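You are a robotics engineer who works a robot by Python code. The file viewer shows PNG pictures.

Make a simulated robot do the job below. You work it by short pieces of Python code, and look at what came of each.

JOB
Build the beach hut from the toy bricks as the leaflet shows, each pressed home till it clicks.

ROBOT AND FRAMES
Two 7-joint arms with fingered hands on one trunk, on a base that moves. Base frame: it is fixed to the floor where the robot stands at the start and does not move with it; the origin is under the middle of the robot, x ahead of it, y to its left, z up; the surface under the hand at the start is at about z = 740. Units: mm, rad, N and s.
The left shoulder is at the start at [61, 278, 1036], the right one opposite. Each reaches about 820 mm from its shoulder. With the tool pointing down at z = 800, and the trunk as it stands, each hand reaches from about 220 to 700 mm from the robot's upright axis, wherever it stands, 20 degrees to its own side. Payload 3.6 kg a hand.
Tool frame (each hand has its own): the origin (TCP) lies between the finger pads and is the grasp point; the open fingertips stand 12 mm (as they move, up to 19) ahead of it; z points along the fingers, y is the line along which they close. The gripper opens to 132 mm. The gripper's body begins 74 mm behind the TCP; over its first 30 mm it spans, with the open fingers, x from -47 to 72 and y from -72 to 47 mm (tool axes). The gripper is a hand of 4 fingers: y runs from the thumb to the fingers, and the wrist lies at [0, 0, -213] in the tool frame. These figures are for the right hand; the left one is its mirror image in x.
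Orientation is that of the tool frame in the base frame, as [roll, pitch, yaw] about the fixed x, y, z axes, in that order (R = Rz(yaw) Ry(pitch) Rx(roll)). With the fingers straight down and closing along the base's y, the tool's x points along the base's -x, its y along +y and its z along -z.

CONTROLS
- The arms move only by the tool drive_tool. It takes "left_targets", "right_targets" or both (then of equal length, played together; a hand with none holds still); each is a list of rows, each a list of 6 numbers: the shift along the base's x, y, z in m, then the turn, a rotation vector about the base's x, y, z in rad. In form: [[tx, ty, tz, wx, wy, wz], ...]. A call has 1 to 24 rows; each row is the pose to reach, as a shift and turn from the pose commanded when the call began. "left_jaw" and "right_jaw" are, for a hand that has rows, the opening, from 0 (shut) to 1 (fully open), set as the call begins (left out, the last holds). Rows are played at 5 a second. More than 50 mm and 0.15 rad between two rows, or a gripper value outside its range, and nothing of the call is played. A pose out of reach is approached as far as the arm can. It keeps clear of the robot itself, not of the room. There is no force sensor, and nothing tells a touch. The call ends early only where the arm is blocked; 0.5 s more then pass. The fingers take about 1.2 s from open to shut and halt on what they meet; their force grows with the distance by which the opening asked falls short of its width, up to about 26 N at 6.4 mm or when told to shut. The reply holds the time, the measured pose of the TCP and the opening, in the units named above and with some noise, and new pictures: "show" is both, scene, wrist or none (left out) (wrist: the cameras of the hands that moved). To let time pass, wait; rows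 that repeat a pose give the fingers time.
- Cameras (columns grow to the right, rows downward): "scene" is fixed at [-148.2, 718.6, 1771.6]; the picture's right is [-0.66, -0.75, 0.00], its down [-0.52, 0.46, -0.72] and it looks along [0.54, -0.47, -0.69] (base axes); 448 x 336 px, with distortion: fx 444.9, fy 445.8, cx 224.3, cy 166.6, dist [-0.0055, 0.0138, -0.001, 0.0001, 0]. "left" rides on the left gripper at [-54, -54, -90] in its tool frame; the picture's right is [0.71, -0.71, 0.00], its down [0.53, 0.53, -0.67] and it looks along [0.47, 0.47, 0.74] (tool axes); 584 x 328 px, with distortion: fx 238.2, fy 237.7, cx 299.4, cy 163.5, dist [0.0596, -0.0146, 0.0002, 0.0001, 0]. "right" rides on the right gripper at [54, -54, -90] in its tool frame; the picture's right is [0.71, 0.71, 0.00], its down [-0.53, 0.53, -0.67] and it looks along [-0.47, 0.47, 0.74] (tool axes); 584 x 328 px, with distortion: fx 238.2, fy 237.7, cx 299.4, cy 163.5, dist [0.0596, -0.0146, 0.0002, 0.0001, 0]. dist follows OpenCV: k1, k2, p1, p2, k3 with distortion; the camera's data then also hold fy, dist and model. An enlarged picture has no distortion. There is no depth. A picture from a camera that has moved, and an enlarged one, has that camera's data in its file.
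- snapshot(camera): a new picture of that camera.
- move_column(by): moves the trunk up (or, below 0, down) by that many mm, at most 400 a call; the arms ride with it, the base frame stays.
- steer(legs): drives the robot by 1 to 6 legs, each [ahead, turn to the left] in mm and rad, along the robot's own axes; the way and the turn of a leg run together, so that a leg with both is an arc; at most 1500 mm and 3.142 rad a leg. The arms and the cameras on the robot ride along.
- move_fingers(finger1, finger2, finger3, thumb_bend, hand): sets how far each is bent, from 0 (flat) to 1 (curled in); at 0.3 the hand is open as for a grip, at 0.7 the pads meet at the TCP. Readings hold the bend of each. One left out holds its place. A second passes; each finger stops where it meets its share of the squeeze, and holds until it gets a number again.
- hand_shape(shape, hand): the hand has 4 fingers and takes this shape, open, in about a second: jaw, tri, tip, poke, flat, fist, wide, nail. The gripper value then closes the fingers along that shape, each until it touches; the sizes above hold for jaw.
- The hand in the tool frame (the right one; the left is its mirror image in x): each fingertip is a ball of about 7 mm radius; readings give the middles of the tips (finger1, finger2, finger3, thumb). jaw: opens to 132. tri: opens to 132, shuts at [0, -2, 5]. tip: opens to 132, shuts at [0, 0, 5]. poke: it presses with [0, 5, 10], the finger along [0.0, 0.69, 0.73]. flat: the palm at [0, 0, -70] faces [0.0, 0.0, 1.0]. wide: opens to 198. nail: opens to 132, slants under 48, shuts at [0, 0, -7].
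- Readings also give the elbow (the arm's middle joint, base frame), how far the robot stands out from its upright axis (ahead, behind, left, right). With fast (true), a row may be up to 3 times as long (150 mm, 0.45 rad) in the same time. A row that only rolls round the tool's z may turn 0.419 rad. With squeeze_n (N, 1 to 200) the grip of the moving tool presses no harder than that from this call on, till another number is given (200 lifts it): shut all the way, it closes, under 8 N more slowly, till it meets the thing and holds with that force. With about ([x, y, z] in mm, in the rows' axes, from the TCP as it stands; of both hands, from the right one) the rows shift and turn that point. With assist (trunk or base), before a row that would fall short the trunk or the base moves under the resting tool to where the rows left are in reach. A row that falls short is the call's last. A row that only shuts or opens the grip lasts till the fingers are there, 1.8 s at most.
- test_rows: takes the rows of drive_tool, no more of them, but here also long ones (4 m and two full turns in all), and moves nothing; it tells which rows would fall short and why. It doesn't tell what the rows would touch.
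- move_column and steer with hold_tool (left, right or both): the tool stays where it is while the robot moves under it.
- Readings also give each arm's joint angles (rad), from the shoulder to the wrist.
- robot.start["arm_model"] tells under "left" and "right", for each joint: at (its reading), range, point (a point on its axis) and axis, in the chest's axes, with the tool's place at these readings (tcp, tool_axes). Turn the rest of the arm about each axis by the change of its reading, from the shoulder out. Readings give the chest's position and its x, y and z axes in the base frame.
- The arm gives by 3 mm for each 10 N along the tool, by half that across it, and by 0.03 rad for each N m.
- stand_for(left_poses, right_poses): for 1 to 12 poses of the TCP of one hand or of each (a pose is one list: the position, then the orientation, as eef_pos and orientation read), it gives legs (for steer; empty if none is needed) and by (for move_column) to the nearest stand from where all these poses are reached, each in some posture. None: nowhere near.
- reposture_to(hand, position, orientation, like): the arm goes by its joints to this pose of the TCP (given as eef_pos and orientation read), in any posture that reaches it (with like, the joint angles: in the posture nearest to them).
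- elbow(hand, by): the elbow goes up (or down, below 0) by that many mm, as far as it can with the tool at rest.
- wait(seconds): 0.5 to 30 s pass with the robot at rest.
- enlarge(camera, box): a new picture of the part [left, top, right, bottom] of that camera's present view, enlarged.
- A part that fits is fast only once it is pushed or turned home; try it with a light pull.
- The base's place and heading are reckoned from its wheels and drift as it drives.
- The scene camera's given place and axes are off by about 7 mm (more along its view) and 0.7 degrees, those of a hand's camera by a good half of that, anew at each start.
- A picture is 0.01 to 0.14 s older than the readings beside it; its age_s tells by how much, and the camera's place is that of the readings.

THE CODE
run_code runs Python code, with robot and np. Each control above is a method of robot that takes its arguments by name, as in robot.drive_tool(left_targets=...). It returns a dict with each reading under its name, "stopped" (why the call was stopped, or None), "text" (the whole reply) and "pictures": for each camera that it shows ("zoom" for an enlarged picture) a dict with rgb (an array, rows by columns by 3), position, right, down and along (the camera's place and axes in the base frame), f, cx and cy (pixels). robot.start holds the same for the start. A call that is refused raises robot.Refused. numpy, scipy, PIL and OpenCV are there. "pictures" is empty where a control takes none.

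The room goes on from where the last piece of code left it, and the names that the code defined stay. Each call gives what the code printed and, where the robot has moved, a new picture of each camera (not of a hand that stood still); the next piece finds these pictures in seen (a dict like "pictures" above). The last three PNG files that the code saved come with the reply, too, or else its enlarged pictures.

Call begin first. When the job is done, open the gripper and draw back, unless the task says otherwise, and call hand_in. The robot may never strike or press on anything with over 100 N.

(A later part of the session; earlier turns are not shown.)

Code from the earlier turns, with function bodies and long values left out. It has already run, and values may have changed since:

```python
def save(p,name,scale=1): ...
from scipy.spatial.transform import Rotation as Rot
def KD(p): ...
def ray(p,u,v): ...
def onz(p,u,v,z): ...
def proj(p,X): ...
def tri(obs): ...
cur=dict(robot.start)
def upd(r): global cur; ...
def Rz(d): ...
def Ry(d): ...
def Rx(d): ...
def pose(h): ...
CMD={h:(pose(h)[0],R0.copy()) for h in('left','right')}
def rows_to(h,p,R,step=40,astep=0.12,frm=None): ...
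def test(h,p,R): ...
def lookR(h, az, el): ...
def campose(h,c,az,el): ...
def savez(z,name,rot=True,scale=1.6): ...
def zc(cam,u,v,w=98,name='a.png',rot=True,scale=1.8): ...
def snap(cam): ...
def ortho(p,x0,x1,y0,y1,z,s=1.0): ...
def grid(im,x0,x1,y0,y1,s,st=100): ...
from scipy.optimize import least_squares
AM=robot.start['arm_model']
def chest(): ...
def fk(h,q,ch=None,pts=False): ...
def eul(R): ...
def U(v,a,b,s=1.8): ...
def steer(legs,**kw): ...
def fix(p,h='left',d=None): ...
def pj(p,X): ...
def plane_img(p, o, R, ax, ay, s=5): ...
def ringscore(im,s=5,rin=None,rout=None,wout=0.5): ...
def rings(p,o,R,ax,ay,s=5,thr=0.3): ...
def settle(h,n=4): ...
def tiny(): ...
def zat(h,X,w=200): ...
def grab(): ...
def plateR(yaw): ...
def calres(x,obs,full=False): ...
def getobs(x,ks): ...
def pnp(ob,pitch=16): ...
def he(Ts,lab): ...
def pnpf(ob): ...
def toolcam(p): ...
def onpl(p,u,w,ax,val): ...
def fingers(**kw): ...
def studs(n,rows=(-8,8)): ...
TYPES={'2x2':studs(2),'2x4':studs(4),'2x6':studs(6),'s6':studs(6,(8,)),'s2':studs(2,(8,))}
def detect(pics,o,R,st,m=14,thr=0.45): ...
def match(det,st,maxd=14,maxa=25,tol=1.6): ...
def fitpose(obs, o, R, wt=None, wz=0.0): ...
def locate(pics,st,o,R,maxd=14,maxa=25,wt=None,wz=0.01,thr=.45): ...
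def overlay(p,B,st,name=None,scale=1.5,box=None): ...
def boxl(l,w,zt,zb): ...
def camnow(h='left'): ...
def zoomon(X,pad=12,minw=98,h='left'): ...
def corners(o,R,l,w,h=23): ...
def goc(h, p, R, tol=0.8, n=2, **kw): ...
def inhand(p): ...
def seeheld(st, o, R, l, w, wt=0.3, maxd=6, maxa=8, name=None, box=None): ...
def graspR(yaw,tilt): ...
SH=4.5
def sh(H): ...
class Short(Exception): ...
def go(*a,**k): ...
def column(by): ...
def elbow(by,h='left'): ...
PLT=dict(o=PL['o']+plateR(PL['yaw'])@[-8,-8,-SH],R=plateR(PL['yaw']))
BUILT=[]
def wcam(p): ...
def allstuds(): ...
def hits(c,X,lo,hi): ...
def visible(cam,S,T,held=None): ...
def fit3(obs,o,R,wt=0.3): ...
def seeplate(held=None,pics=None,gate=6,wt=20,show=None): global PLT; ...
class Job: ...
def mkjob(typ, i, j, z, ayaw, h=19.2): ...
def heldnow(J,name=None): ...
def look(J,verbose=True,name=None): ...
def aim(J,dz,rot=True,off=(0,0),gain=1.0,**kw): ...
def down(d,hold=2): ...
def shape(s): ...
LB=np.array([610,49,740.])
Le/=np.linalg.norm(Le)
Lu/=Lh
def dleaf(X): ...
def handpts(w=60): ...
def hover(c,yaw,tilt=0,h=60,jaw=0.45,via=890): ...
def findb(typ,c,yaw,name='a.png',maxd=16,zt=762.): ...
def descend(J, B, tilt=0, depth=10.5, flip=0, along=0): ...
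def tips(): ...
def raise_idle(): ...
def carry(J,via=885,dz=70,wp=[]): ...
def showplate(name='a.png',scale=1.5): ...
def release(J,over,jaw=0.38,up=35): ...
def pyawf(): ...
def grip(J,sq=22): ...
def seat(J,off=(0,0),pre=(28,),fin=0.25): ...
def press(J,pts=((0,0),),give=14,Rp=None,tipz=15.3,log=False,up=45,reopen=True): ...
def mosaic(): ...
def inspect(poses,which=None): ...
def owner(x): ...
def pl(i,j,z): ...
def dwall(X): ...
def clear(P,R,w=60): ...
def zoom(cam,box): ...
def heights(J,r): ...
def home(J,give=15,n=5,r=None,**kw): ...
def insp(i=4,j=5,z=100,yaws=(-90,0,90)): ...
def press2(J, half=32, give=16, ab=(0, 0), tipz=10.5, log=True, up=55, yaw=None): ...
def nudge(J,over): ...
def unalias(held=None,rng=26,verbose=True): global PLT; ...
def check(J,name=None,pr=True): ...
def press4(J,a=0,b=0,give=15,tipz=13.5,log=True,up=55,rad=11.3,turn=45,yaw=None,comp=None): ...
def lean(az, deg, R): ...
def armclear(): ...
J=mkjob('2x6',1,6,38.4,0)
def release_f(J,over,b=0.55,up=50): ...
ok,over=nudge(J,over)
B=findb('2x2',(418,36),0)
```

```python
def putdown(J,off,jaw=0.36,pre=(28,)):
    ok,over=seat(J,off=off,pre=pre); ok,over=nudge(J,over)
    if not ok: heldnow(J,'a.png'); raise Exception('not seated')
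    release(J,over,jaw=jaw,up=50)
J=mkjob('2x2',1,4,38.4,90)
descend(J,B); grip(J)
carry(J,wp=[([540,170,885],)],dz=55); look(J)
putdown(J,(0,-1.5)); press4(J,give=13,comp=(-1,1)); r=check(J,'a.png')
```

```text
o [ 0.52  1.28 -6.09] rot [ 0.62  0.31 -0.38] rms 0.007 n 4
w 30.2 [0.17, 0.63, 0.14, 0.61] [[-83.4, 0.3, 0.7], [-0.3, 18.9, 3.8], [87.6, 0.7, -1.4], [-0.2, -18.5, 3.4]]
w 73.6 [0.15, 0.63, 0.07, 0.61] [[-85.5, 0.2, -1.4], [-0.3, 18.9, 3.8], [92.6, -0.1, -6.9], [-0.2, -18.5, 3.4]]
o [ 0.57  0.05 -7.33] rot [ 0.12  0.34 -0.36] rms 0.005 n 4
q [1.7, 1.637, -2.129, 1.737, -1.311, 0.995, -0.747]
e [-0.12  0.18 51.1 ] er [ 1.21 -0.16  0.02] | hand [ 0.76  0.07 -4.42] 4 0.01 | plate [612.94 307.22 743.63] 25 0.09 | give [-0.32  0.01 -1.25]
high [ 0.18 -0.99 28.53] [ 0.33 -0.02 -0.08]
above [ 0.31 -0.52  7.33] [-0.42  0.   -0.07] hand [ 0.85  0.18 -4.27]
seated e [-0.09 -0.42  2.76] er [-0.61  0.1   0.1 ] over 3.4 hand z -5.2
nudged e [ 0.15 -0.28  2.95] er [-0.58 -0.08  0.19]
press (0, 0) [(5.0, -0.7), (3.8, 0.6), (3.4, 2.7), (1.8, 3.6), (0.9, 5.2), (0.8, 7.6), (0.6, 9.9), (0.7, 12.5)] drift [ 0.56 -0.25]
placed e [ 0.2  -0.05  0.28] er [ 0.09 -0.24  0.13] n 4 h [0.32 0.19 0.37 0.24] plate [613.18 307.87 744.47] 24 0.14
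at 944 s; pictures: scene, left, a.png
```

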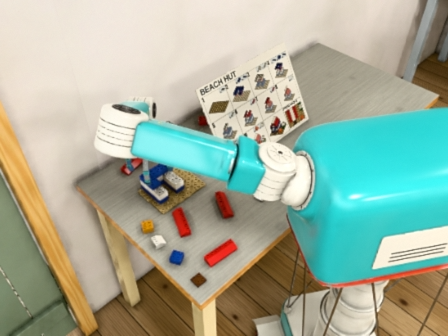

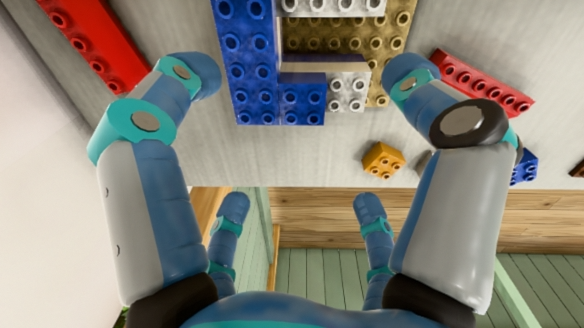

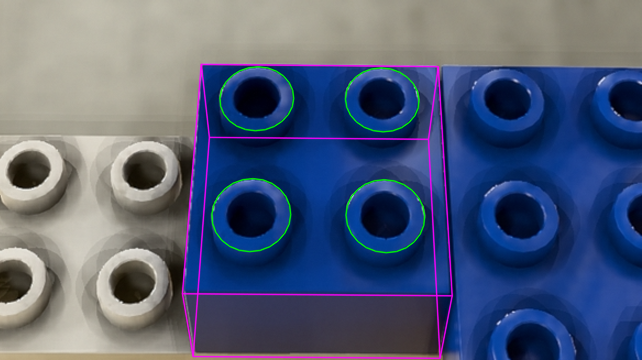

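```python
BUILT.append(J.rec); shape('tip')
go('left',[560,340,860],graspR(-30,0),verbose=False,jaw=0.42)
hover((455,375),-60,via=825,jaw=0.42,h=55)
B=findb('2x2',(455,375),-60)
```

```text
clear (254.0, 'idle')
q [1.316, 2.304, -2.145, 2.473, -1.904, 0.822, -1.66] elbow [311.8, 527.9, 1226.9]
2x2 [456.43 371.75 760.84] yaw -57.9 n 4 0.02
at 949 s; pictures: scene, left, a.png
```

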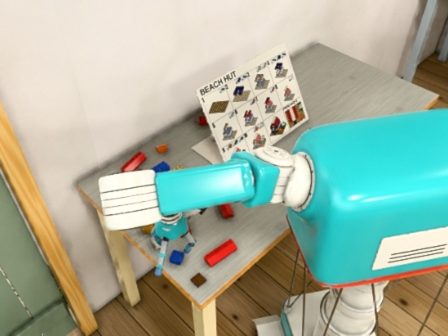

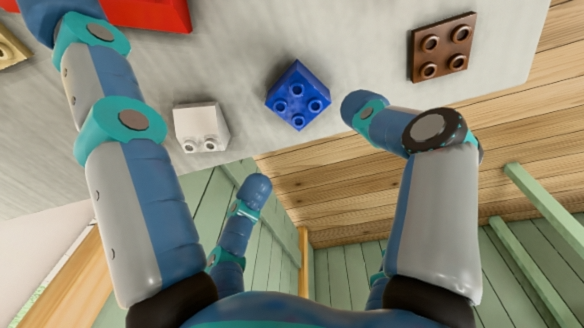

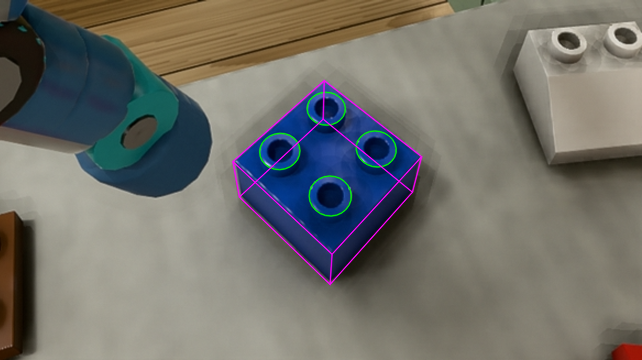

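```python
J=mkjob('2x2',5,4,38.4,90)
descend(J,B,tilt=-10); grip(J)
go('left',CMD['left'][0]+[0,0,55],step=20,verbose=False); go('left',[540,330,850],step=25,verbose=False)
carry(J,via=870,dz=50); look(J)
putdown(J,(0,-1.5)); press4(J,give=13,comp=(-1,1)); r=check(J,'a.png')
```

```text
o [-2.05  0.83 -5.52] rot [-0.5  10.02  0.6 ] rms 0.011 n 4
w 27.0 [0.16, 0.63, 0.16, 0.62] [[-86.7, -0.1, -1.4], [-0.2, 19.0, 5.1], [84.5, -0.3, -0.7], [0.0, -19.4, 3.9]]
w 87.0 [0.0, 0.63, 0.17, 0.62] [[-98.8, -0.3, -12.0], [-0.2, 19.0, 5.1], [83.8, -0.2, -0.3], [0.0, -19.4, 3.9]]
o [-2.05  0.35 -6.88] rot [ 0.27 10.09  0.39] rms 0.020 n 4
q [1.218, 1.587, -1.475, 1.902, -1.691, 1.107, -0.356]
e [-0.07 -0.77 50.83] er [-0.07 -0.57  0.23] | hand [-1.97  0.66 -6.74] 4 0.01 | plate [613.36 308.55 744.22] 39 0.10 | give [-0.69  0.4   0.68]
high [-0.16 -1.32 28.49] [-0.07  0.09  0.21]
above [-0.11  0.12  7.2 ] [-0.55  0.42 -0.25] hand [-2.    0.65 -6.73]
seated e [ 0.19 -0.17  3.15] er [-1.18  0.02  0.15] over 3.9 hand z -7.5
press (0, 0) [(6.2, 0.2), (4.8, 1.3), (5.1, 4.1), (4.7, 6.2), (0.9, 4.9), (0.9, 7.4), (0.7, 9.7), (0.6, 12.1), (0.8, 13.2)] drift [-2.25 -2.03]
placed e [ 0.05 -0.03  0.14] er [0.02 0.29 0.09] n 4 h [0.05 0.21 0.06 0.23] plate [614.34 309.08 744.34] 53 0.09
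at 994 s; pictures: scene, left, a.png
```

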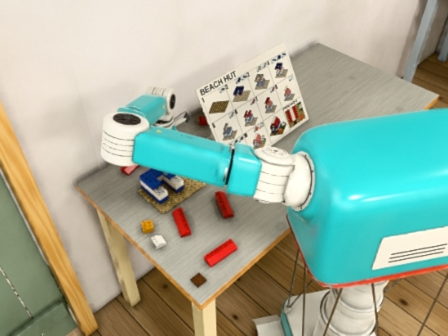

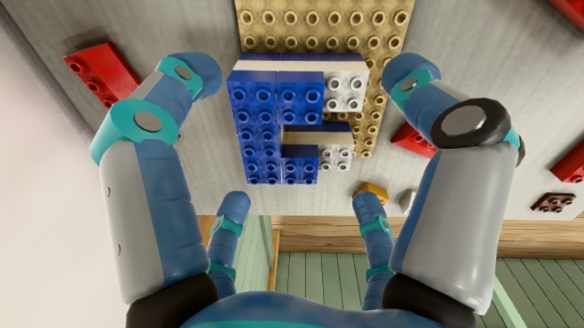

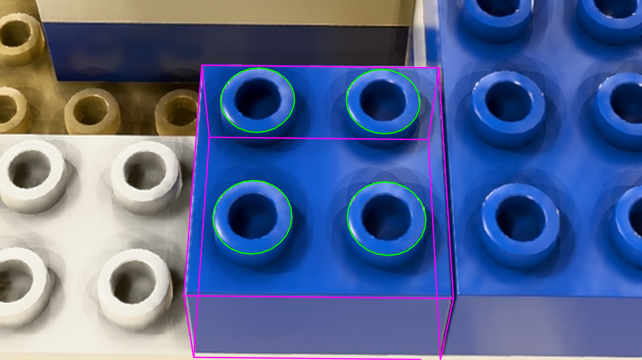

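```python
BUILT.append(J.rec); shape('tip'); go('left',jaw=0.6,verbose=False); insp(z=115)
go('left',[580,330,880],graspR(-40,0),verbose=False)
steer([[0,-0.21]]); print(pose('left')[0],cur['chest position'])
go('left',[520,100,885],graspR(-70,0),verbose=False)
hover((535,-285),-70,jaw=0.45,h=70)
B=findb('2x6',(555,-290),-70)
```

```text
rms 0.049 plate studs 67
3 2x6 (1, 2, 19.2) n 8 dz 0.10 tilt [-0.02  0.01]
5 2x6 (5, 2, 19.2) n 7 dz 0.20 tilt [ 0.15 -0.09]
6 2x6 (1, 6, 38.4) n 35 dz 0.18 tilt [-0.26 -0.06]
7 2x2 (1, 4, 38.4) n 13 dz 0.14 tilt [-0.14  0.02]
8 2x2 (5, 4, 38.4) n 12 dz 0.15 tilt [ 0.04 -0.09]
base [91.7, 18.2, -0.715] []
[636.2 227.8 880.2] [102.2, 13.3, 1113.1]
clear (46.9, 'kn')
!! None ['left hand out of reach, approached as far as the arm can: row 3 (row 3: joint 1, 2 at its end (1 is at the shoulder); short by 4.0 mm and 0.0 rad)']
Traceback (most recent call last):
  File "code87", line 6, in <module>
    hover((535,-285),-70,jaw=0.45,h=70)
    ~~~~~^^^^^^^^^^^^^^^^^^^^^^^^^^^^^^
  File "code47", line 16, in hover
    go('left',Pv,Rg,jaw=jaw,verbose=False); go('left',P,Rg,hold=2,verbose=False); print('q',cur['left_joint angles'],'elbow',cur['left_elbow'])
    ~~^^^^^^^^^^^^^^^^^^^^^^^^^^^^^^^^^^^^
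  File "code37", line 5, in go
    if not _go(*a,**k): raise Short()
                        ^^^^^^^^^^^^^
Short
at 1016 s; pictures: scene, right, left, 1667_zoom.png, 1668_zoom.png, 1669_zoom.png
```

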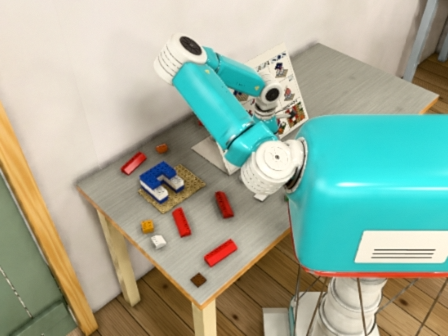

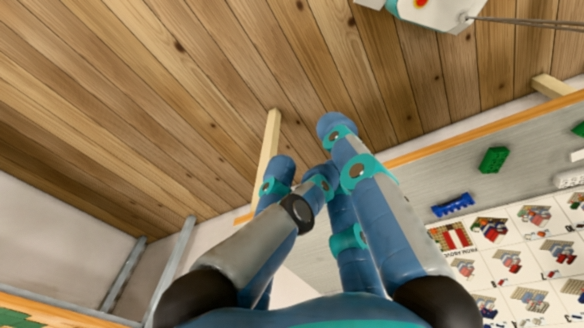

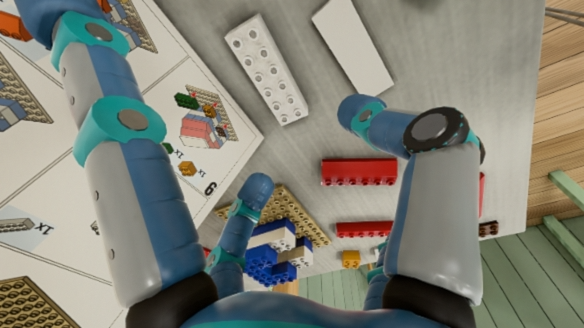

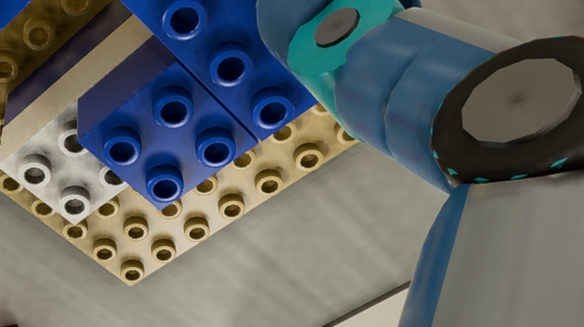

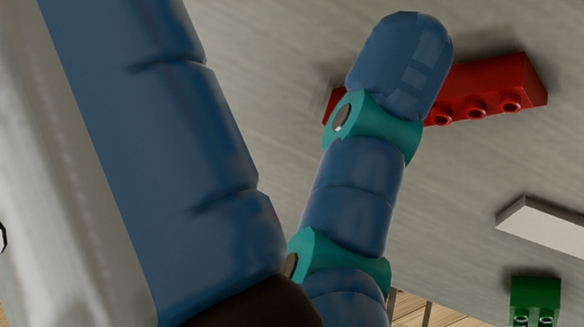

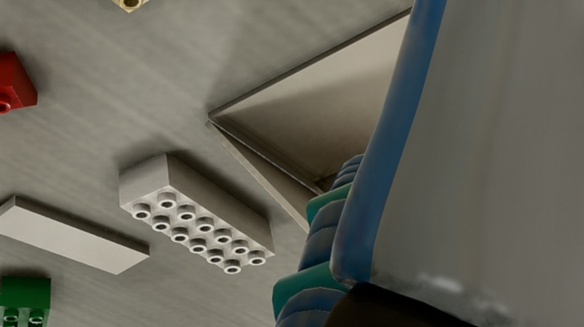

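```python
tiny(); print(cur['left_joint angles'],cur['left_elbow'],pose('left')[0])
elbow(-100); print(armclear())
hover((535,-285),-70,jaw=0.45,h=70,via=860); print(armclear())
B=findb('2x6',(555,-290),-70)
```

```text
[-1.157, 2.562, 1.058, 2.161, -1.37, 0.983, -0.913] [570.6, 231.4, 1257.3] [524.5 -11.6 886.9]
elbow [571.9, 230.7, 1257.0] [-1.155, 2.56, 1.054, 2.162, -1.372, 0.979, -0.913] [ 0.2  0.1 -0.2]
230
clear (46.9, 'kn')
!! None ['left hand out of reach, approached as far as the arm can: row 1 (row 1: joint 1, 2 at its end (1 is at the shoulder); short by 38.0 mm and 0.0 rad)']
Traceback (most recent call last):
  File "code88", line 4, in <module>
    hover((535,-285),-70,jaw=0.45,h=70,via=860); print(armclear())
    ~~~~~^^^^^^^^^^^^^^^^^^^^^^^^^^^^^^^^^^^^^^
  File "code47", line 16, in hover
    go('left',Pv,Rg,jaw=jaw,verbose=False); go('left',P,Rg,hold=2,verbose=False); print('q',cur['left_joint angles'],'elbow',cur['left_elbow'])
    ~~^^^^^^^^^^^^^^^^^^^^^^^^^^^^^^^^^^^^
  File "code37", line 5, in go
    if not _go(*a,**k): raise Short()
                        ^^^^^^^^^^^^^
Short
at 1017 s; pictures: scene, a.png
```

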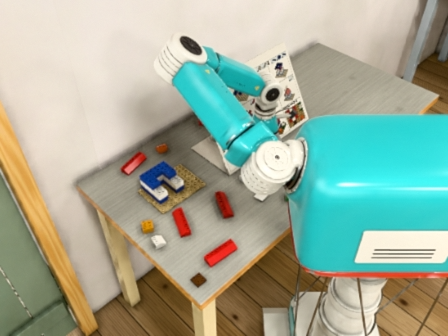

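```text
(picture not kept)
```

```python
tiny()
go('left',[540,200,900],verbose=False); print(cur['left_joint angles'],cur['left_elbow'])
go('left',[520,420,960],graspR(0,0)); print(cur['left_joint angles'],cur['left_elbow'])
```

```text
[-0.78, 1.58, 0.705, 2.477, -1.573, 1.442, -1.381] [467.7, 478.7, 1148.7]
left at [519.3 419.7 957.8] err [-0.7 -0.3 -2.2] rot [-0.03 -0.06  0.32] w 59.3 t 1021.4
[-1.103, 0.888, 1.344, 2.264, -1.531, 1.876, -1.037] [266.7, 531.6, 1086.1]
at 1021 s; pictures: scene, left, a.png
```

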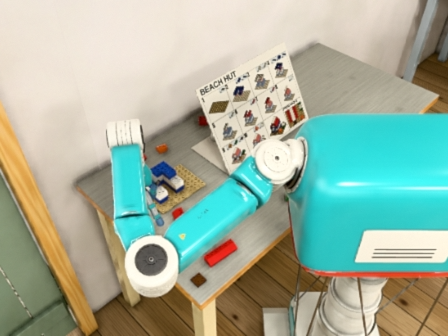

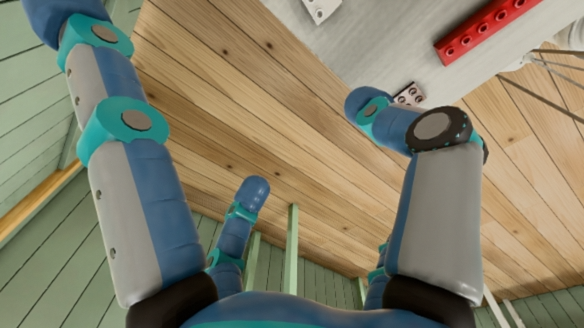

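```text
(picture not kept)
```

```python
tiny()
go('left',[570,290,930],verbose=False,hold=2); q=np.array(cur['left_joint angles']); print(q,cur['left_elbow'])
def ik(P,R,q0,w=0.02):
    lim=np.array(AM['left']['range'])
    def f(q):
        p,Rr=fk('left',q); return np.r_[(p-P)/10,Rot.from_matrix(Rr@R.T).as_rotvec()*30,w*(q-q0)]
    s=least_squares(f,np.clip(q0,lim[:,0]+.01,lim[:,1]-.01),bounds=(lim[:,0],lim[:,1])); return s.x,np.abs(s.fun[:6]).max()
P,R=fk('left',q); q0=q.copy(); q0[2]=q[2]+q[0]-1.5; q0[0]=1.5; q0[1]=np.pi-q[1]
q1,res=ik(P,R,q0); print(q1,res)
print(np.array([fk('left',q+(q1-q)*t)[0]-P for t in np.linspace(0,1,7)]))
```

```text
[-0.94  1.28  1.03  2.33 -1.53  1.68 -0.56] [394.7, 515.7, 1112.7]
[ 1.49  2.46 -1.74  2.4  -1.42  1.27 -0.67] 1.2144784798696083e-05
[[   0.      0.      0.  ]
 [  -3.37  -85.14  -25.98]
 [  -3.04 -118.02  -29.95]
 [  12.9  -105.19  -17.05]
 [  29.95  -63.79    6.99]
 [  26.85  -17.23   20.15]
 [   0.     -0.      0.  ]]
at 1023 s; pictures: scene, left, a.png
```

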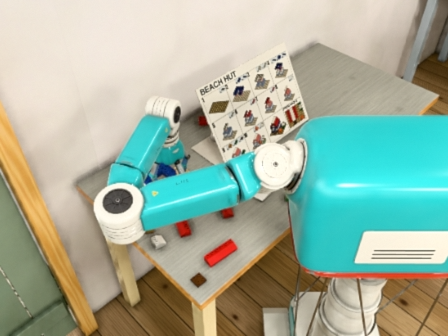

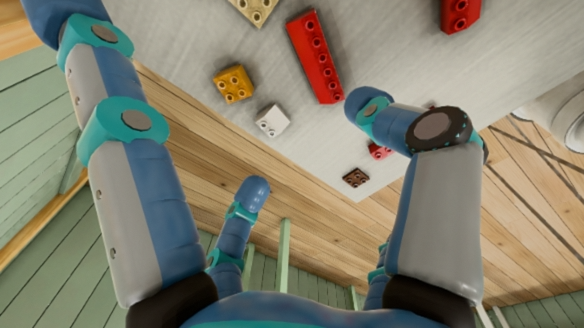

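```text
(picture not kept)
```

```python
tiny()
for Pc in ([700,330,920],[740,330,900],[660,260,920],[720,400,930],[640,330,930]):
    qa,r1=ik(np.array(Pc,float),R,np.array([-0.6,1.8,0.6,1.9,-1.4,1.1,-0.7]))
    q0=qa.copy(); q0[2]=qa[2]+qa[0]-1.3; q0[0]=1.3; q0[1]=1.87
    qb,r2=ik(np.array(Pc,float),R,q0,w=0.05)
    D=np.array([fk('left',qa+(qb-qa)*t)[0]-Pc for t in np.linspace(0,1,9)]); print(Pc,qa,qb,np.abs(D).max(0))
go('left',[720,350,920],hold=2); print(cur['left_joint angles'],cur['left_elbow']); elbow(60)
```

```text
[700, 330, 920] [-0.85  1.54  0.82  1.77 -1.49  1.52 -0.9 ] [ 1.24  2.17 -1.62  1.85 -1.25  1.17 -1.  ] [21.26 96.61 29.63]
[740, 330, 900] [-0.75  1.68  0.57  1.59 -1.41  1.37 -0.99] [ 1.22  2.04 -1.65  1.67 -1.22  1.14 -1.06] [15.63 55.06 18.53]
[660, 260, 920] [-0.8   1.59  0.77  2.01 -1.49  1.5  -0.62] [ 1.24  2.15 -1.53  2.09 -1.33  1.18 -0.69] [10.38 69.66 22.79]
[720, 400, 930] [-0.9   1.5   0.88  1.57 -1.5   1.56 -1.14] [ 1.26  2.2  -1.7   1.63 -1.17  1.2  -1.26] [ 38.25 119.98  36.29]
[640, 330, 930] [-0.96  1.38  1.    2.02 -1.53  1.61 -0.8 ] [ 1.3   2.35 -1.65  2.09 -1.3   1.18 -0.92] [ 28.65 131.92  38.82]
left at [722.9 347.6 919.1] err [ 2.9 -2.4 -0.9] rot [-0.15  0.06  0.32] w 59.3 t 1024.5
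[-0.798, 1.567, 0.745, 1.649, -1.482, 1.511, -0.991] [464.3, 478.7, 1145.4]
elbow [466.7, 471.1, 1187.8] [-1.134, 1.662, 0.925, 1.637, -1.365, 1.36, -1.014] [ 1.  -2.2 -2.2]
at 1026 s; pictures: scene, left, a.png
```

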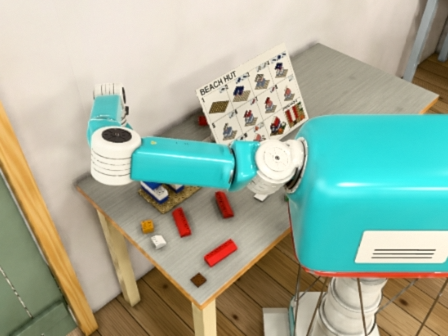

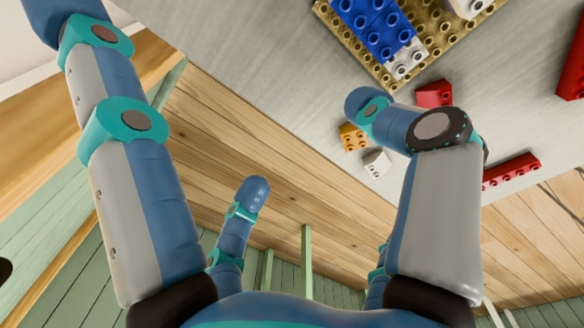

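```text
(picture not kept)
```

```python
tiny()
elbow(-130)
for P in ([660,260,890],[590,180,880],[530,80,870]):
    go('left',P,verbose=False); print(cur['left_joint angles'],cur['left_elbow'],armclear())
```

```text
elbow [470.2, 471.2, 1056.6] [-0.356, 1.304, 0.668, 1.679, -1.773, 1.864, -1.009] [ 0.8 -1.9 -2.1]
[-0.41, 1.358, 0.499, 2.03, -1.695, 1.698, -0.613] [468.8, 474.1, 1066.5] 228
[-0.227, 1.415, 0.241, 2.318, -1.689, 1.653, -0.213] [500.4, 450.8, 1074.7] 207
[0.417, 1.262, -0.389, 2.447, -1.763, 1.766, 0.239] [567.8, 360.6, 1033.1] 215
at 1030 s; pictures: scene, left, a.png
```

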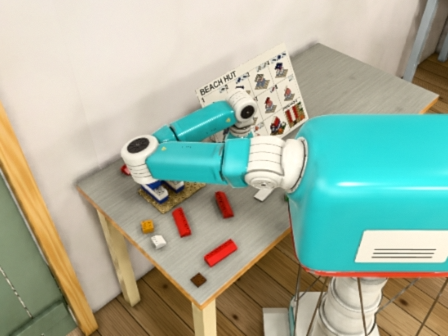

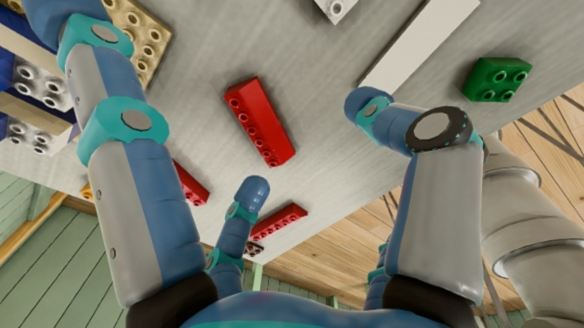

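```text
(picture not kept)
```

```python
tiny()
elbow(90)
go('left',[520,-60,860],graspR(-40,0),verbose=False); print(cur['left_joint angles'],cur['left_elbow'],armclear())
hover((535,-285),-70,jaw=0.45,h=70,via=850); print(armclear())
B=findb('2x6',(555,-290),-70)
```

```text
elbow [580.8, 361.3, 1122.4] [0.747, 1.518, -0.836, 2.464, -1.689, 1.443, 0.286] [ 0.8 -1.9 -1.9]
[1.033, 0.995, -1.002, 2.147, -1.772, 1.656, -0.248] [619.4, 209.2, 1054.9] 193
clear (46.9, 'kn')
q [1.342, 0.353, -1.166, 1.126, -1.826, 1.538, -1.072] elbow [549.1, 2.5, 1055.4]
205
2x6 [ 553.95 -279.08  761.11] yaw -73.0 n 12 0.05
at 1036 s; pictures: scene, left, a.png
```

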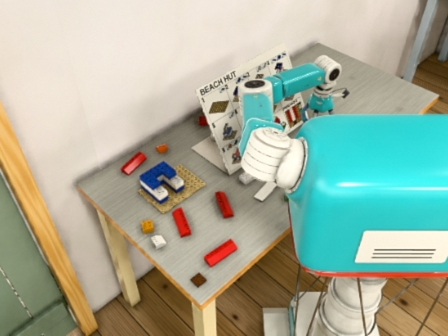

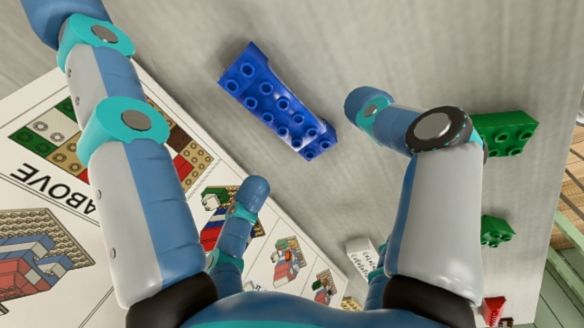

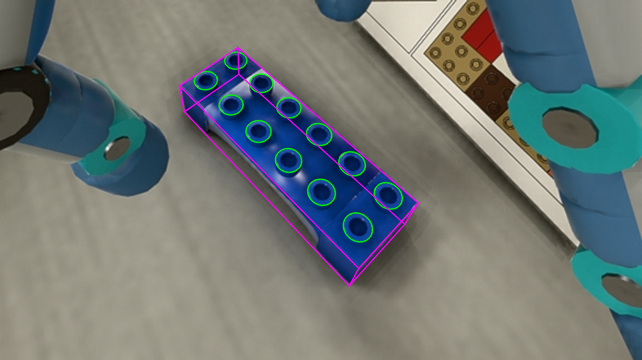

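```python
v=wcam(snap('left')); print('leaflet edge',onz(v,127,57,740),onz(v,345,280,740))
def clear2(P,R,w,skip=()):
    return min((round(float(min(dleaf(P+R@np.array(p,float)),dwall(P+R@np.array(p,float)))-r),1),n) for n,p,r in handpts(w) if not(n.startswith('idle') and p[0]>0))
def fold3():
    for i in range(4):
        upd(robot.move_fingers(hand='left',finger3=1,finger1=0))
        if cur['left_bend'][2]>0.97: break
go('left',[490,-275,840],verbose=False,jaw=0.9,hold=2); fold3(); tips()
Rg=graspR(B['yaw']-90,0); print(clear2(B['o'],Rg,118))
go('left',[490,-275,840],Rg,verbose=False); go('left',B['o']+[0,0,55],Rg,hold=2); print(cur['left_joint angles'])
B=findb('2x6',B['o'][:2],B['yaw'],maxd=6)
J=mkjob('2x6',1,2,38.4,180); J.rec['typ']='arch'
descend(J,B,flip=-90,depth=12)
fingers(finger2=0.41,thumb_bend=0.41); sh(heldnow(J))
fingers(finger2=0.44,thumb_bend=0.44); sh(heldnow(J))
go('left',CMD['left'][0]+[0,0,4],step=10,hold=3,verbose=False); tips(); sh(heldnow(J,'a.png'))
```

```text
leaflet edge [ 636.21 -355.27  740.  ] [611.99  58.7  740.  ]
w 106.2 [0.0, 0.34, 0.99, 0.37] [[-100.1, 0.0, -12.5], [0.5, 65.8, 6.4], [-18.0, -0.1, -37.3], [-0.1, -66.2, 5.8]]
(53.9, 'tip')
left at [ 555.8 -281.6  814.7] err [ 1.85 -2.52 -1.41] rot [0.36 0.11 0.09] w 106.2 t 1045.8
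[1.388, 0.382, -1.271, 1.075, -1.728, 1.464, -2.745]
2x6 [ 553.91 -280.57  762.08] yaw -73.1 n 12 0.05
o [ 0.24  0.48 -6.39] rot [ -0.3   -0.51 -89.45] rms 0.071 n 8
{'finger2': 0.41, 'thumb_bend': 0.41} 100.4 [0.0, 0.41, 1.0, 0.42] [[-100.1, 0.0, -12.5], [-0.5, 54.7, 6.2], [-16.6, 0.0, -39.1], [-0.8, -53.5, 4.4]]
o [ 0.47  0.49 -6.42] rot [ -0.46  -0.31 -89.52] rms 0.068 n 8
{'finger2': 0.44, 'thumb_bend': 0.44} 98.4 [0.0, 0.42, 1.0, 0.45] [[-100.1, 0.0, -12.5], [0.2, 53.6, 5.3], [-16.6, 0.0, -39.1], [-0.2, -50.7, 4.8]]
o [ 0.54  1.7  -7.21] rot [ -0.65  -0.48 -89.78] rms 0.056 n 8
w 98.0 [0.0, 0.41, 1.0, 0.45] [[-100.1, 0.0, -12.5], [-0.3, 54.3, 4.7], [-16.6, 0.0, -39.1], [0.2, -48.9, 5.7]]
o [ 0.66  2.48 -7.12] rot [ -0.93  -0.49 -89.81] rms 0.052 n 7
at 1052 s; pictures: scene, left, a.png
```

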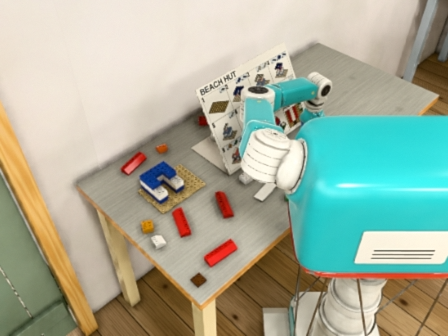

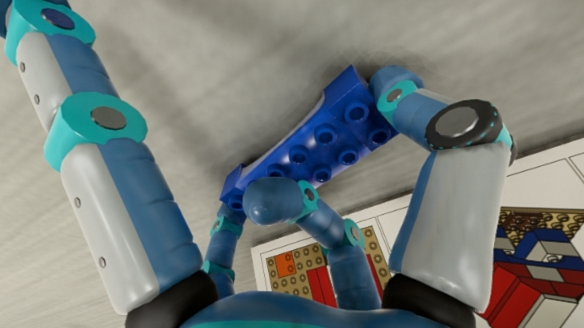

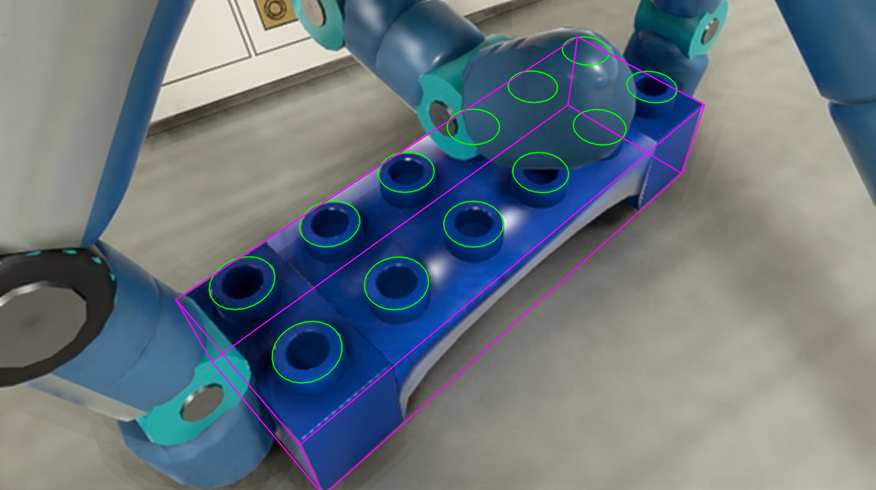

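```python
upd(robot.wait(seconds=2)); sh(heldnow(J)); tips()
go('left',[520,-270,800],step=12,verbose=False); go('left',[490,-200,850],step=25,verbose=False); sh(heldnow(J))
go('left',[500,-120,860],graspR(-80,0),step=25,astep=.1,verbose=False)
go('left',[540,100,870],graspR(0,0),step=25,astep=.1,verbose=False); sh(heldnow(J)); print(cur['left_joint angles'])
carry(J,via=870,dz=55); unalias(held=(pose('left')[0]+pose('left')[1]@J.H['o'],pose('left')[1]@J.H['R'],J.l,J.w,J.top)); look(J); showplate()
```

```text
o [ 0.58  2.43 -7.15] rot [ -0.73  -0.57 -89.82] rms 0.039 n 7
w 98.0 [0.0, 0.41, 1.0, 0.45] [[-100.1, 0.0, -12.5], [-0.3, 54.3, 4.7], [-16.6, 0.0, -39.1], [0.2, -48.9, 5.7]]
o [ 0.59  2.54 -7.1 ] rot [ -0.71  -0.67 -89.79] rms 0.024 n 7
o [ 0.55  2.55 -7.28] rot [ -0.42  -0.52 -89.88] rms 0.073 n 6
[0.761, 1.637, -0.901, 2.466, -1.663, 1.342, 0.211]
q [0.529, 2.019, -1.031, 2.047, -1.363, 0.922, -0.567]
e [ 1.42  1.51 54.14] er [ 0.46  0.06 -0.3 ] | hand [ 0.84  2.67 -6.86] 6 0.06 | plate [612.82 309.44 745.6 ] 30 0.11 | give [ 0.44  0.66 -0.38]
at 1066 s; pictures: scene, left, a.png
```

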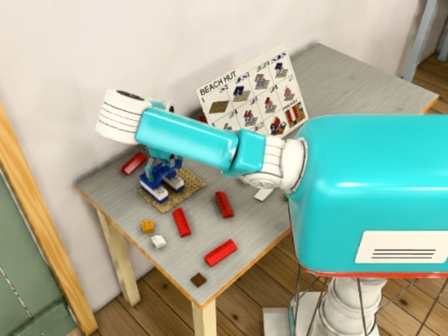

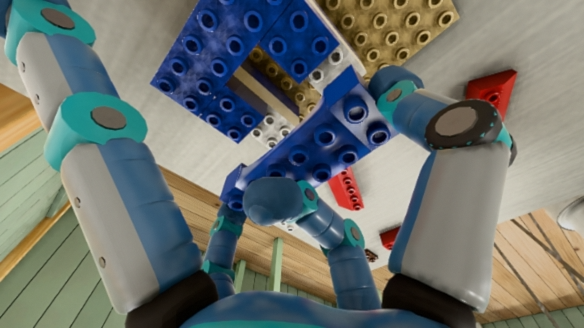

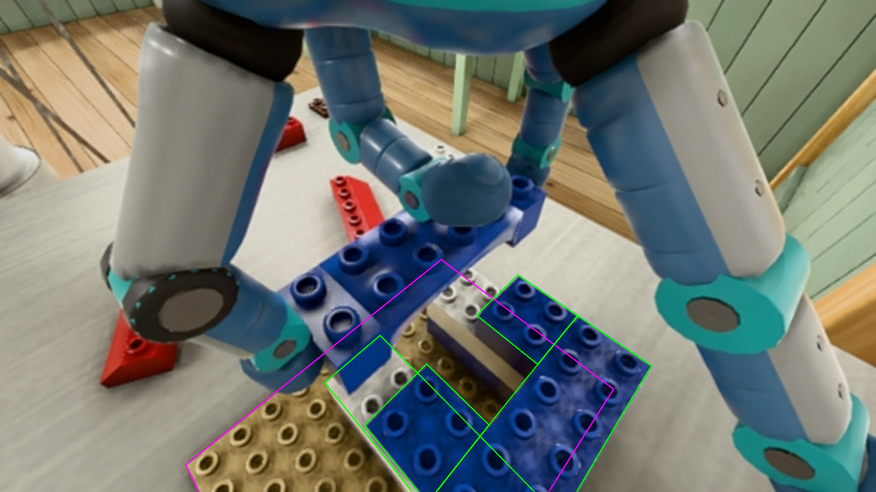

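```python
ok,over=seat(J,off=(0,-1.5)); ok,over=nudge(J,over); print(ok,cur['left_joint angles'])
if ok:
    release_f(J,over,b=0.36,up=60); shape('jaw'); go('left',jaw=0.75,hold=2,verbose=False); check(J,'a.png')
else: heldnow(J,'a.png')
```

```text
high [ 0.42 -1.9  28.68] [-0.08  0.02  0.21]
above [-0.37 -0.1   6.92] [-0.19 -0.    0.3 ] hand [ 0.77  2.63 -6.9 ]
seated e [ 0.1  -0.17  2.99] er [-1.15 -0.2   0.15] over 4.1 hand z -8.3
True [0.468, 1.902, -1.068, 1.998, -1.482, 0.853, -0.506]
placed e [0.08 0.36 3.2 ] er [-1.07 -0.06  0.08] n 12 h [2.95 3.55 2.85 3.45] plate [612.61 308.18 743.78] 25 0.11
at 1080 s; pictures: scene, left, a.png
```

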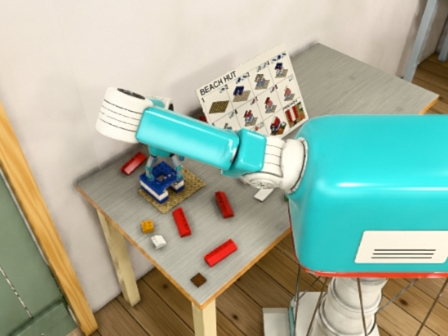

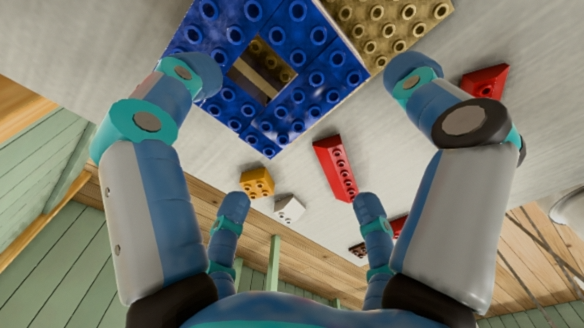

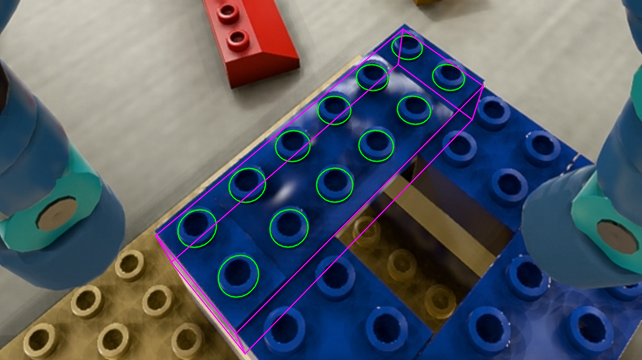

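```python
elbow(-90)
press4(J,b=0.8,give=13,comp=(-1.5,1)); r=check(J,'a.png')
BUILT.append(J.rec); shape('tip'); go('left',jaw=0.6,verbose=False); insp(z=115); print(cur['left_joint angles'])
```

```text
elbow [491.3, 450.2, 1192.5] [2.098, 2.094, -2.47, 2.037, -1.546, 1.152, -0.552] [-0.14 -1.23 -2.32]
press (0, 0.8) [(6.0, 0.2), (4.9, 1.6), (4.6, 3.8), (3.0, 4.7), (2.5, 6.7), (0.9, 7.6), (0.9, 10.1), (0.9, 12.6)] drift [-2.13 -2.01]
placed e [ 0.05 -0.01  0.14] er [-0.   -0.05 -0.  ] n 12 h [0.18 0.19 0.1  0.1 ] plate [613.17 307.84 744.03] 26 0.06
rms 0.057 plate studs 47
6 2x6 (1, 6, 38.4) n 37 dz 0.20 tilt [-0.29 -0.01]
7 2x2 (1, 4, 38.4) n 13 dz 0.16 tilt [-0.14  0.03]
8 2x2 (5, 4, 38.4) n 14 dz 0.13 tilt [-0.   -0.03]
9 arch (1, 2, 38.4) n 33 dz 0.20 tilt [ 0.01 -0.09]
[1.473, 1.951, -1.929, 1.918, -1.408, 1.033, 0.939]
at 1113 s; pictures: scene, left, a.png
```

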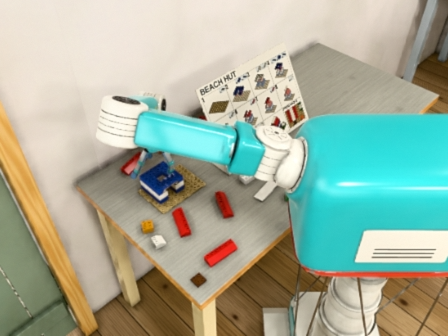

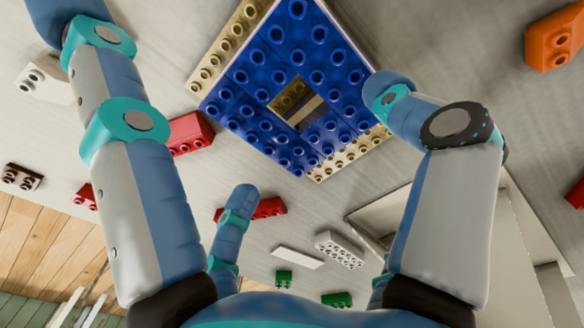

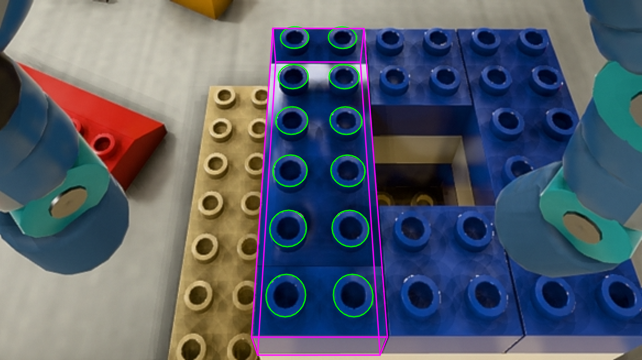

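```python
J6=mkjob('2x6',1,6,38.4,0)
press4(J6,b=-1.5,give=19,comp=(-2.5,1.5),yaw=-41); shape('tip'); go('left',jaw=0.6,verbose=False); insp(z=115)
def q(): print('q',cur['left_joint angles'],cur['left_elbow'])
q(); go('left',[620,200,870],graspR(0,0),verbose=False); q()
go('left',[545,60,860],graspR(-50,0),verbose=False); q(); tiny()
```

```text
press (0, -1.5) [(6.1, 0.3), (2.6, -0.7), (0.9, 0.1), (0.5, 2.2), (0.8, 5.0), (0.5, 7.2), (0.6, 9.8), (0.3, 12.0), (0.6, 14.8), (0.5, 17.2), (0.5, 19.0)] drift [-1.7  -0.03]
rms 0.057 plate studs 47
6 2x6 (1, 6, 38.4) n 37 dz 0.13 tilt [ 0.   -0.03]
7 2x2 (1, 4, 38.4) n 13 dz 0.17 tilt [-0.17  0.02]
8 2x2 (5, 4, 38.4) n 13 dz 0.13 tilt [-0.02 -0.06]
9 arch (1, 2, 38.4) n 33 dz 0.20 tilt [ 0.01 -0.12]
q [1.189, 1.946, -1.649, 1.92, -1.389, 1.021, 0.939] [515.8, 421.7, 1219.2]
q [1.141, 1.981, -1.527, 2.255, -1.532, 1.052, -0.344] [506.0, 426.5, 1224.9]
q [1.234, 1.515, -1.445, 2.381, -1.705, 1.236, -0.569] [597.9, 323.8, 1170.9]
at 1157 s; pictures: scene, left, a.png
```

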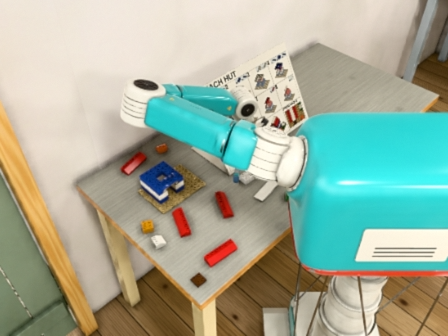

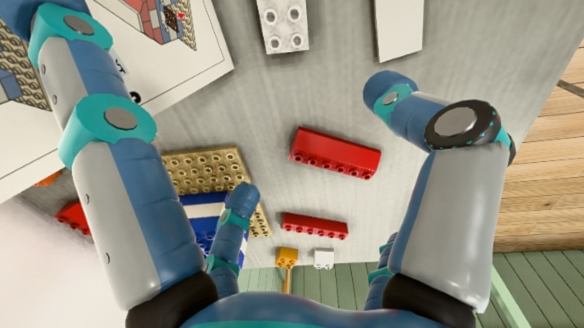

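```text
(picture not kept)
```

```python
hover((550,-12),-87,jaw=0.36,via=850)
B=findb('2x6',(560,-12),-87)
v=wcam(snap('left')); 
Rg=graspR(B['yaw'],0); print([(n,round(dleaf(B['o']+[0,0,-5]+Rg@np.array(p,float))-r)) for n,p,r in handpts(48)])
print(pj(v,np.array([LB,LB+100*Le,LB+100*Lu])))
```

```text
clear (17.2, 'kn')
q [1.248, 1.236, -1.497, 2.171, -1.772, 1.225, -1.143] elbow [620.9, 250.9, 1130.2]
2x6 [557.06 -11.56 760.97] yaw -88.7 n 12 0.02
[('tip', 19), ('tip', 79), ('kn', 14), ('kn', 109), ('idle', 65), ('idle', 58), ('idle2', 49), ('idle2', 52), ('idlek', 67), ('idlek', 69), ('body', 52), ('cam', 126), ('arm', 92), ('wrist', 112)]
[[297.55 176.39]
 [203.92 110.95]
 [251.12 286.21]]
at 1159 s; pictures: scene, left, a.png
```

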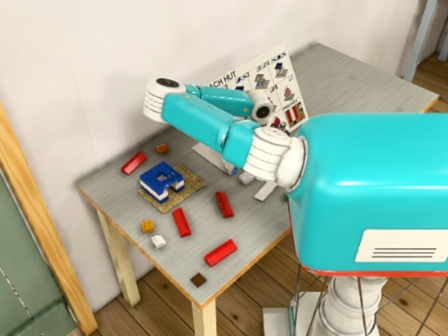

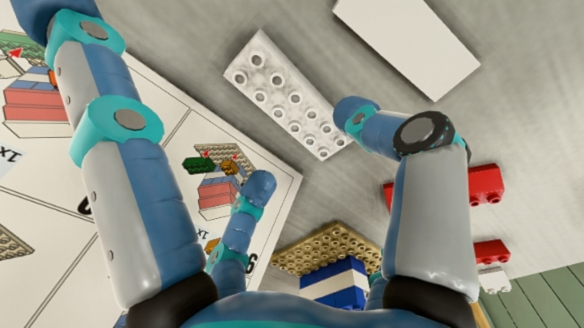

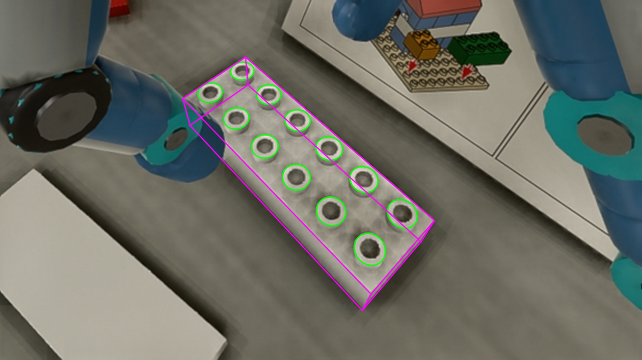

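```python
J=mkjob('2x6',3,2,57.6,90)
descend(J,B); grip(J)
go('left',CMD['left'][0]+[-8,0,50],step=15,verbose=False)
carry(J,via=885,dz=50,wp=[([550,120,885],)]); q(); look(J)
putdown(J,(0,0),pre=(20,)); check(J); press4(J,give=15,comp=(-1,1.5)); r=check(J,'a.png')
```

```text
o [ 0.27  1.05 -5.33] rot [-0.3   0.11  0.17] rms 0.020 n 12
w 27.5 [0.16, 0.62, 0.15, 0.62] [[-87.5, -0.9, -2.3], [-0.2, 21.8, 4.6], [87.0, -0.2, -1.2], [0.3, -17.7, 4.8]]
w 81.1 [0.07, 0.62, 0.06, 0.62] [[-93.9, -0.3, -7.5], [-0.2, 21.8, 4.6], [94.5, 1.3, -7.9], [0.3, -17.7, 4.8]]
o [ 0.27  1.63 -6.77] rot [-0.22  0.1   0.09] rms 0.021 n 12
q [1.025, 1.96, -1.464, 1.934, -1.37, 1.038, -0.623]
q [1.025, 1.96, -1.464, 1.934, -1.37, 1.038, -0.623] [513.1, 423.3, 1223.4]
e [ 1.5  -0.84 48.97] er [-0.06  0.12  0.18] | hand [ 0.24  1.65 -6.83] 12 0.02 | plate [613.19 309.36 743.12] 25 0.08 | give [ 0.41 -0.32 -2.27]
above [ 0.27 -0.18  6.2 ] [ 0.33 -0.28 -0.39] hand [ 0.23  1.67 -6.82]
seated e [-0.16 -0.01  3.21] er [-0.01 -0.17  0.01] over 3.0 hand z -7.4
placed e [-0.17  0.05  3.36] er [-0.05 -0.27  0.02] n 12 h [3.47 3.32 3.39 3.24] plate [612.93 309.62 743.78] 36 0.06
press (0, 0) [(3.8, -1.6), (3.4, 0.5), (4.0, 3.6), (3.6, 5.7), (3.5, 8.1), (0.1, 7.2), (-0.3, 9.3), (-0.1, 12.0), (0.0, 14.6)] drift [-0.05 -1.37]
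placed e [-0.15  0.02 -0.06] er [-0.06  0.15 -0.  ] n 12 h [-0.06  0.03 -0.16 -0.07] plate [613.96 309.18 744.26] 25 0.05
at 1209 s; pictures: scene, left, a.png
```

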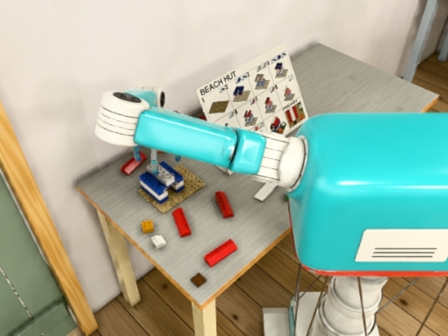

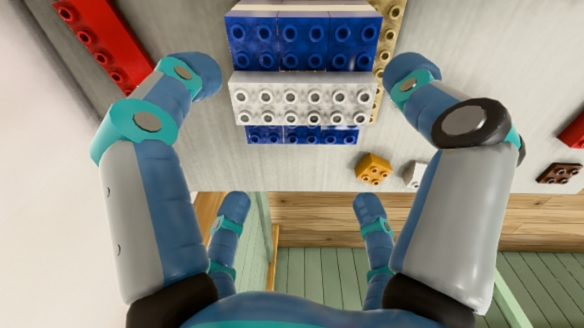

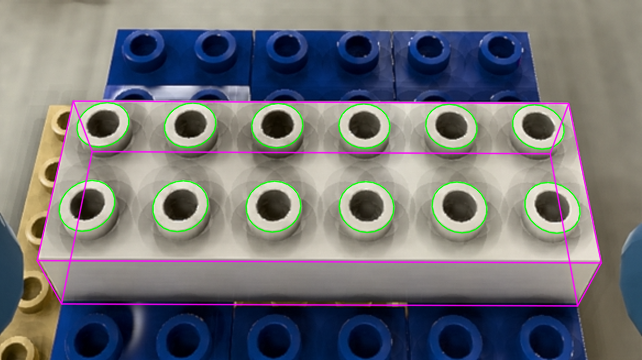

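```python
BUILT.append(J.rec); shape('tip'); go('left',jaw=0.6,verbose=False); insp(z=135)
go('left',[800,290,880],graspR(120,0),verbose=False,jaw=0.45); go('left',[825,265,850],graspR(110,0),hold=2); print(clear(*pose('left'))); q()
B=findb('s6',(850,255),-75,maxd=20)
z=wcam(zoomon(corners(B['o'],B['R'],100,36),pad=4))
def slopel(l,lip=3.4):
    pr=[(15.9,-SH-19.2),(15.9,-SH),(0,-SH),(-15.9,-SH-19.2+lip),(-15.9,-SH-19.2)]; e=l/2-.1
    return [[(s*e,b,zz) for b,zz in pr+pr[:1]] for s in(-1,1)]+[[(-e,b,zz),(e,b,zz)] for b,zz in pr]
overlay(z,B,TYPES['s6'],'a.png',scale=1.7,box=slopel(96))
```

```text
rms 0.043 plate studs 47
6 2x6 (1, 6, 38.4) n 18 dz 0.10 tilt [ 0.08 -0.04]
7 2x2 (1, 4, 38.4) n 8 dz 0.10 tilt [-0.08  0.02]
8 2x2 (5, 4, 38.4) n 11 dz 0.09 tilt [-0.04 -0.02]
9 arch (1, 2, 38.4) n 19 dz 0.05 tilt [ 0.15 -0.05]
10 2x6 (3, 2, 57.6) n 41 dz 0.19 tilt [-0.01 -0.2 ]
left at [828.9 264.2 850. ] err [ 3.9 -0.8  0. ] rot [-0.07  0.01  0.33] w 58.2 t 1222.9
(15.0, 'kn')
q [0.972, 1.63, -1.351, 1.234, -1.253, 1.194, 0.841] [576.5, 366.8, 1163.0]
s6 [853.85 258.44 762.58] yaw -71.9 n 4 0.02
at 1223 s; pictures: scene, left, a.png
```

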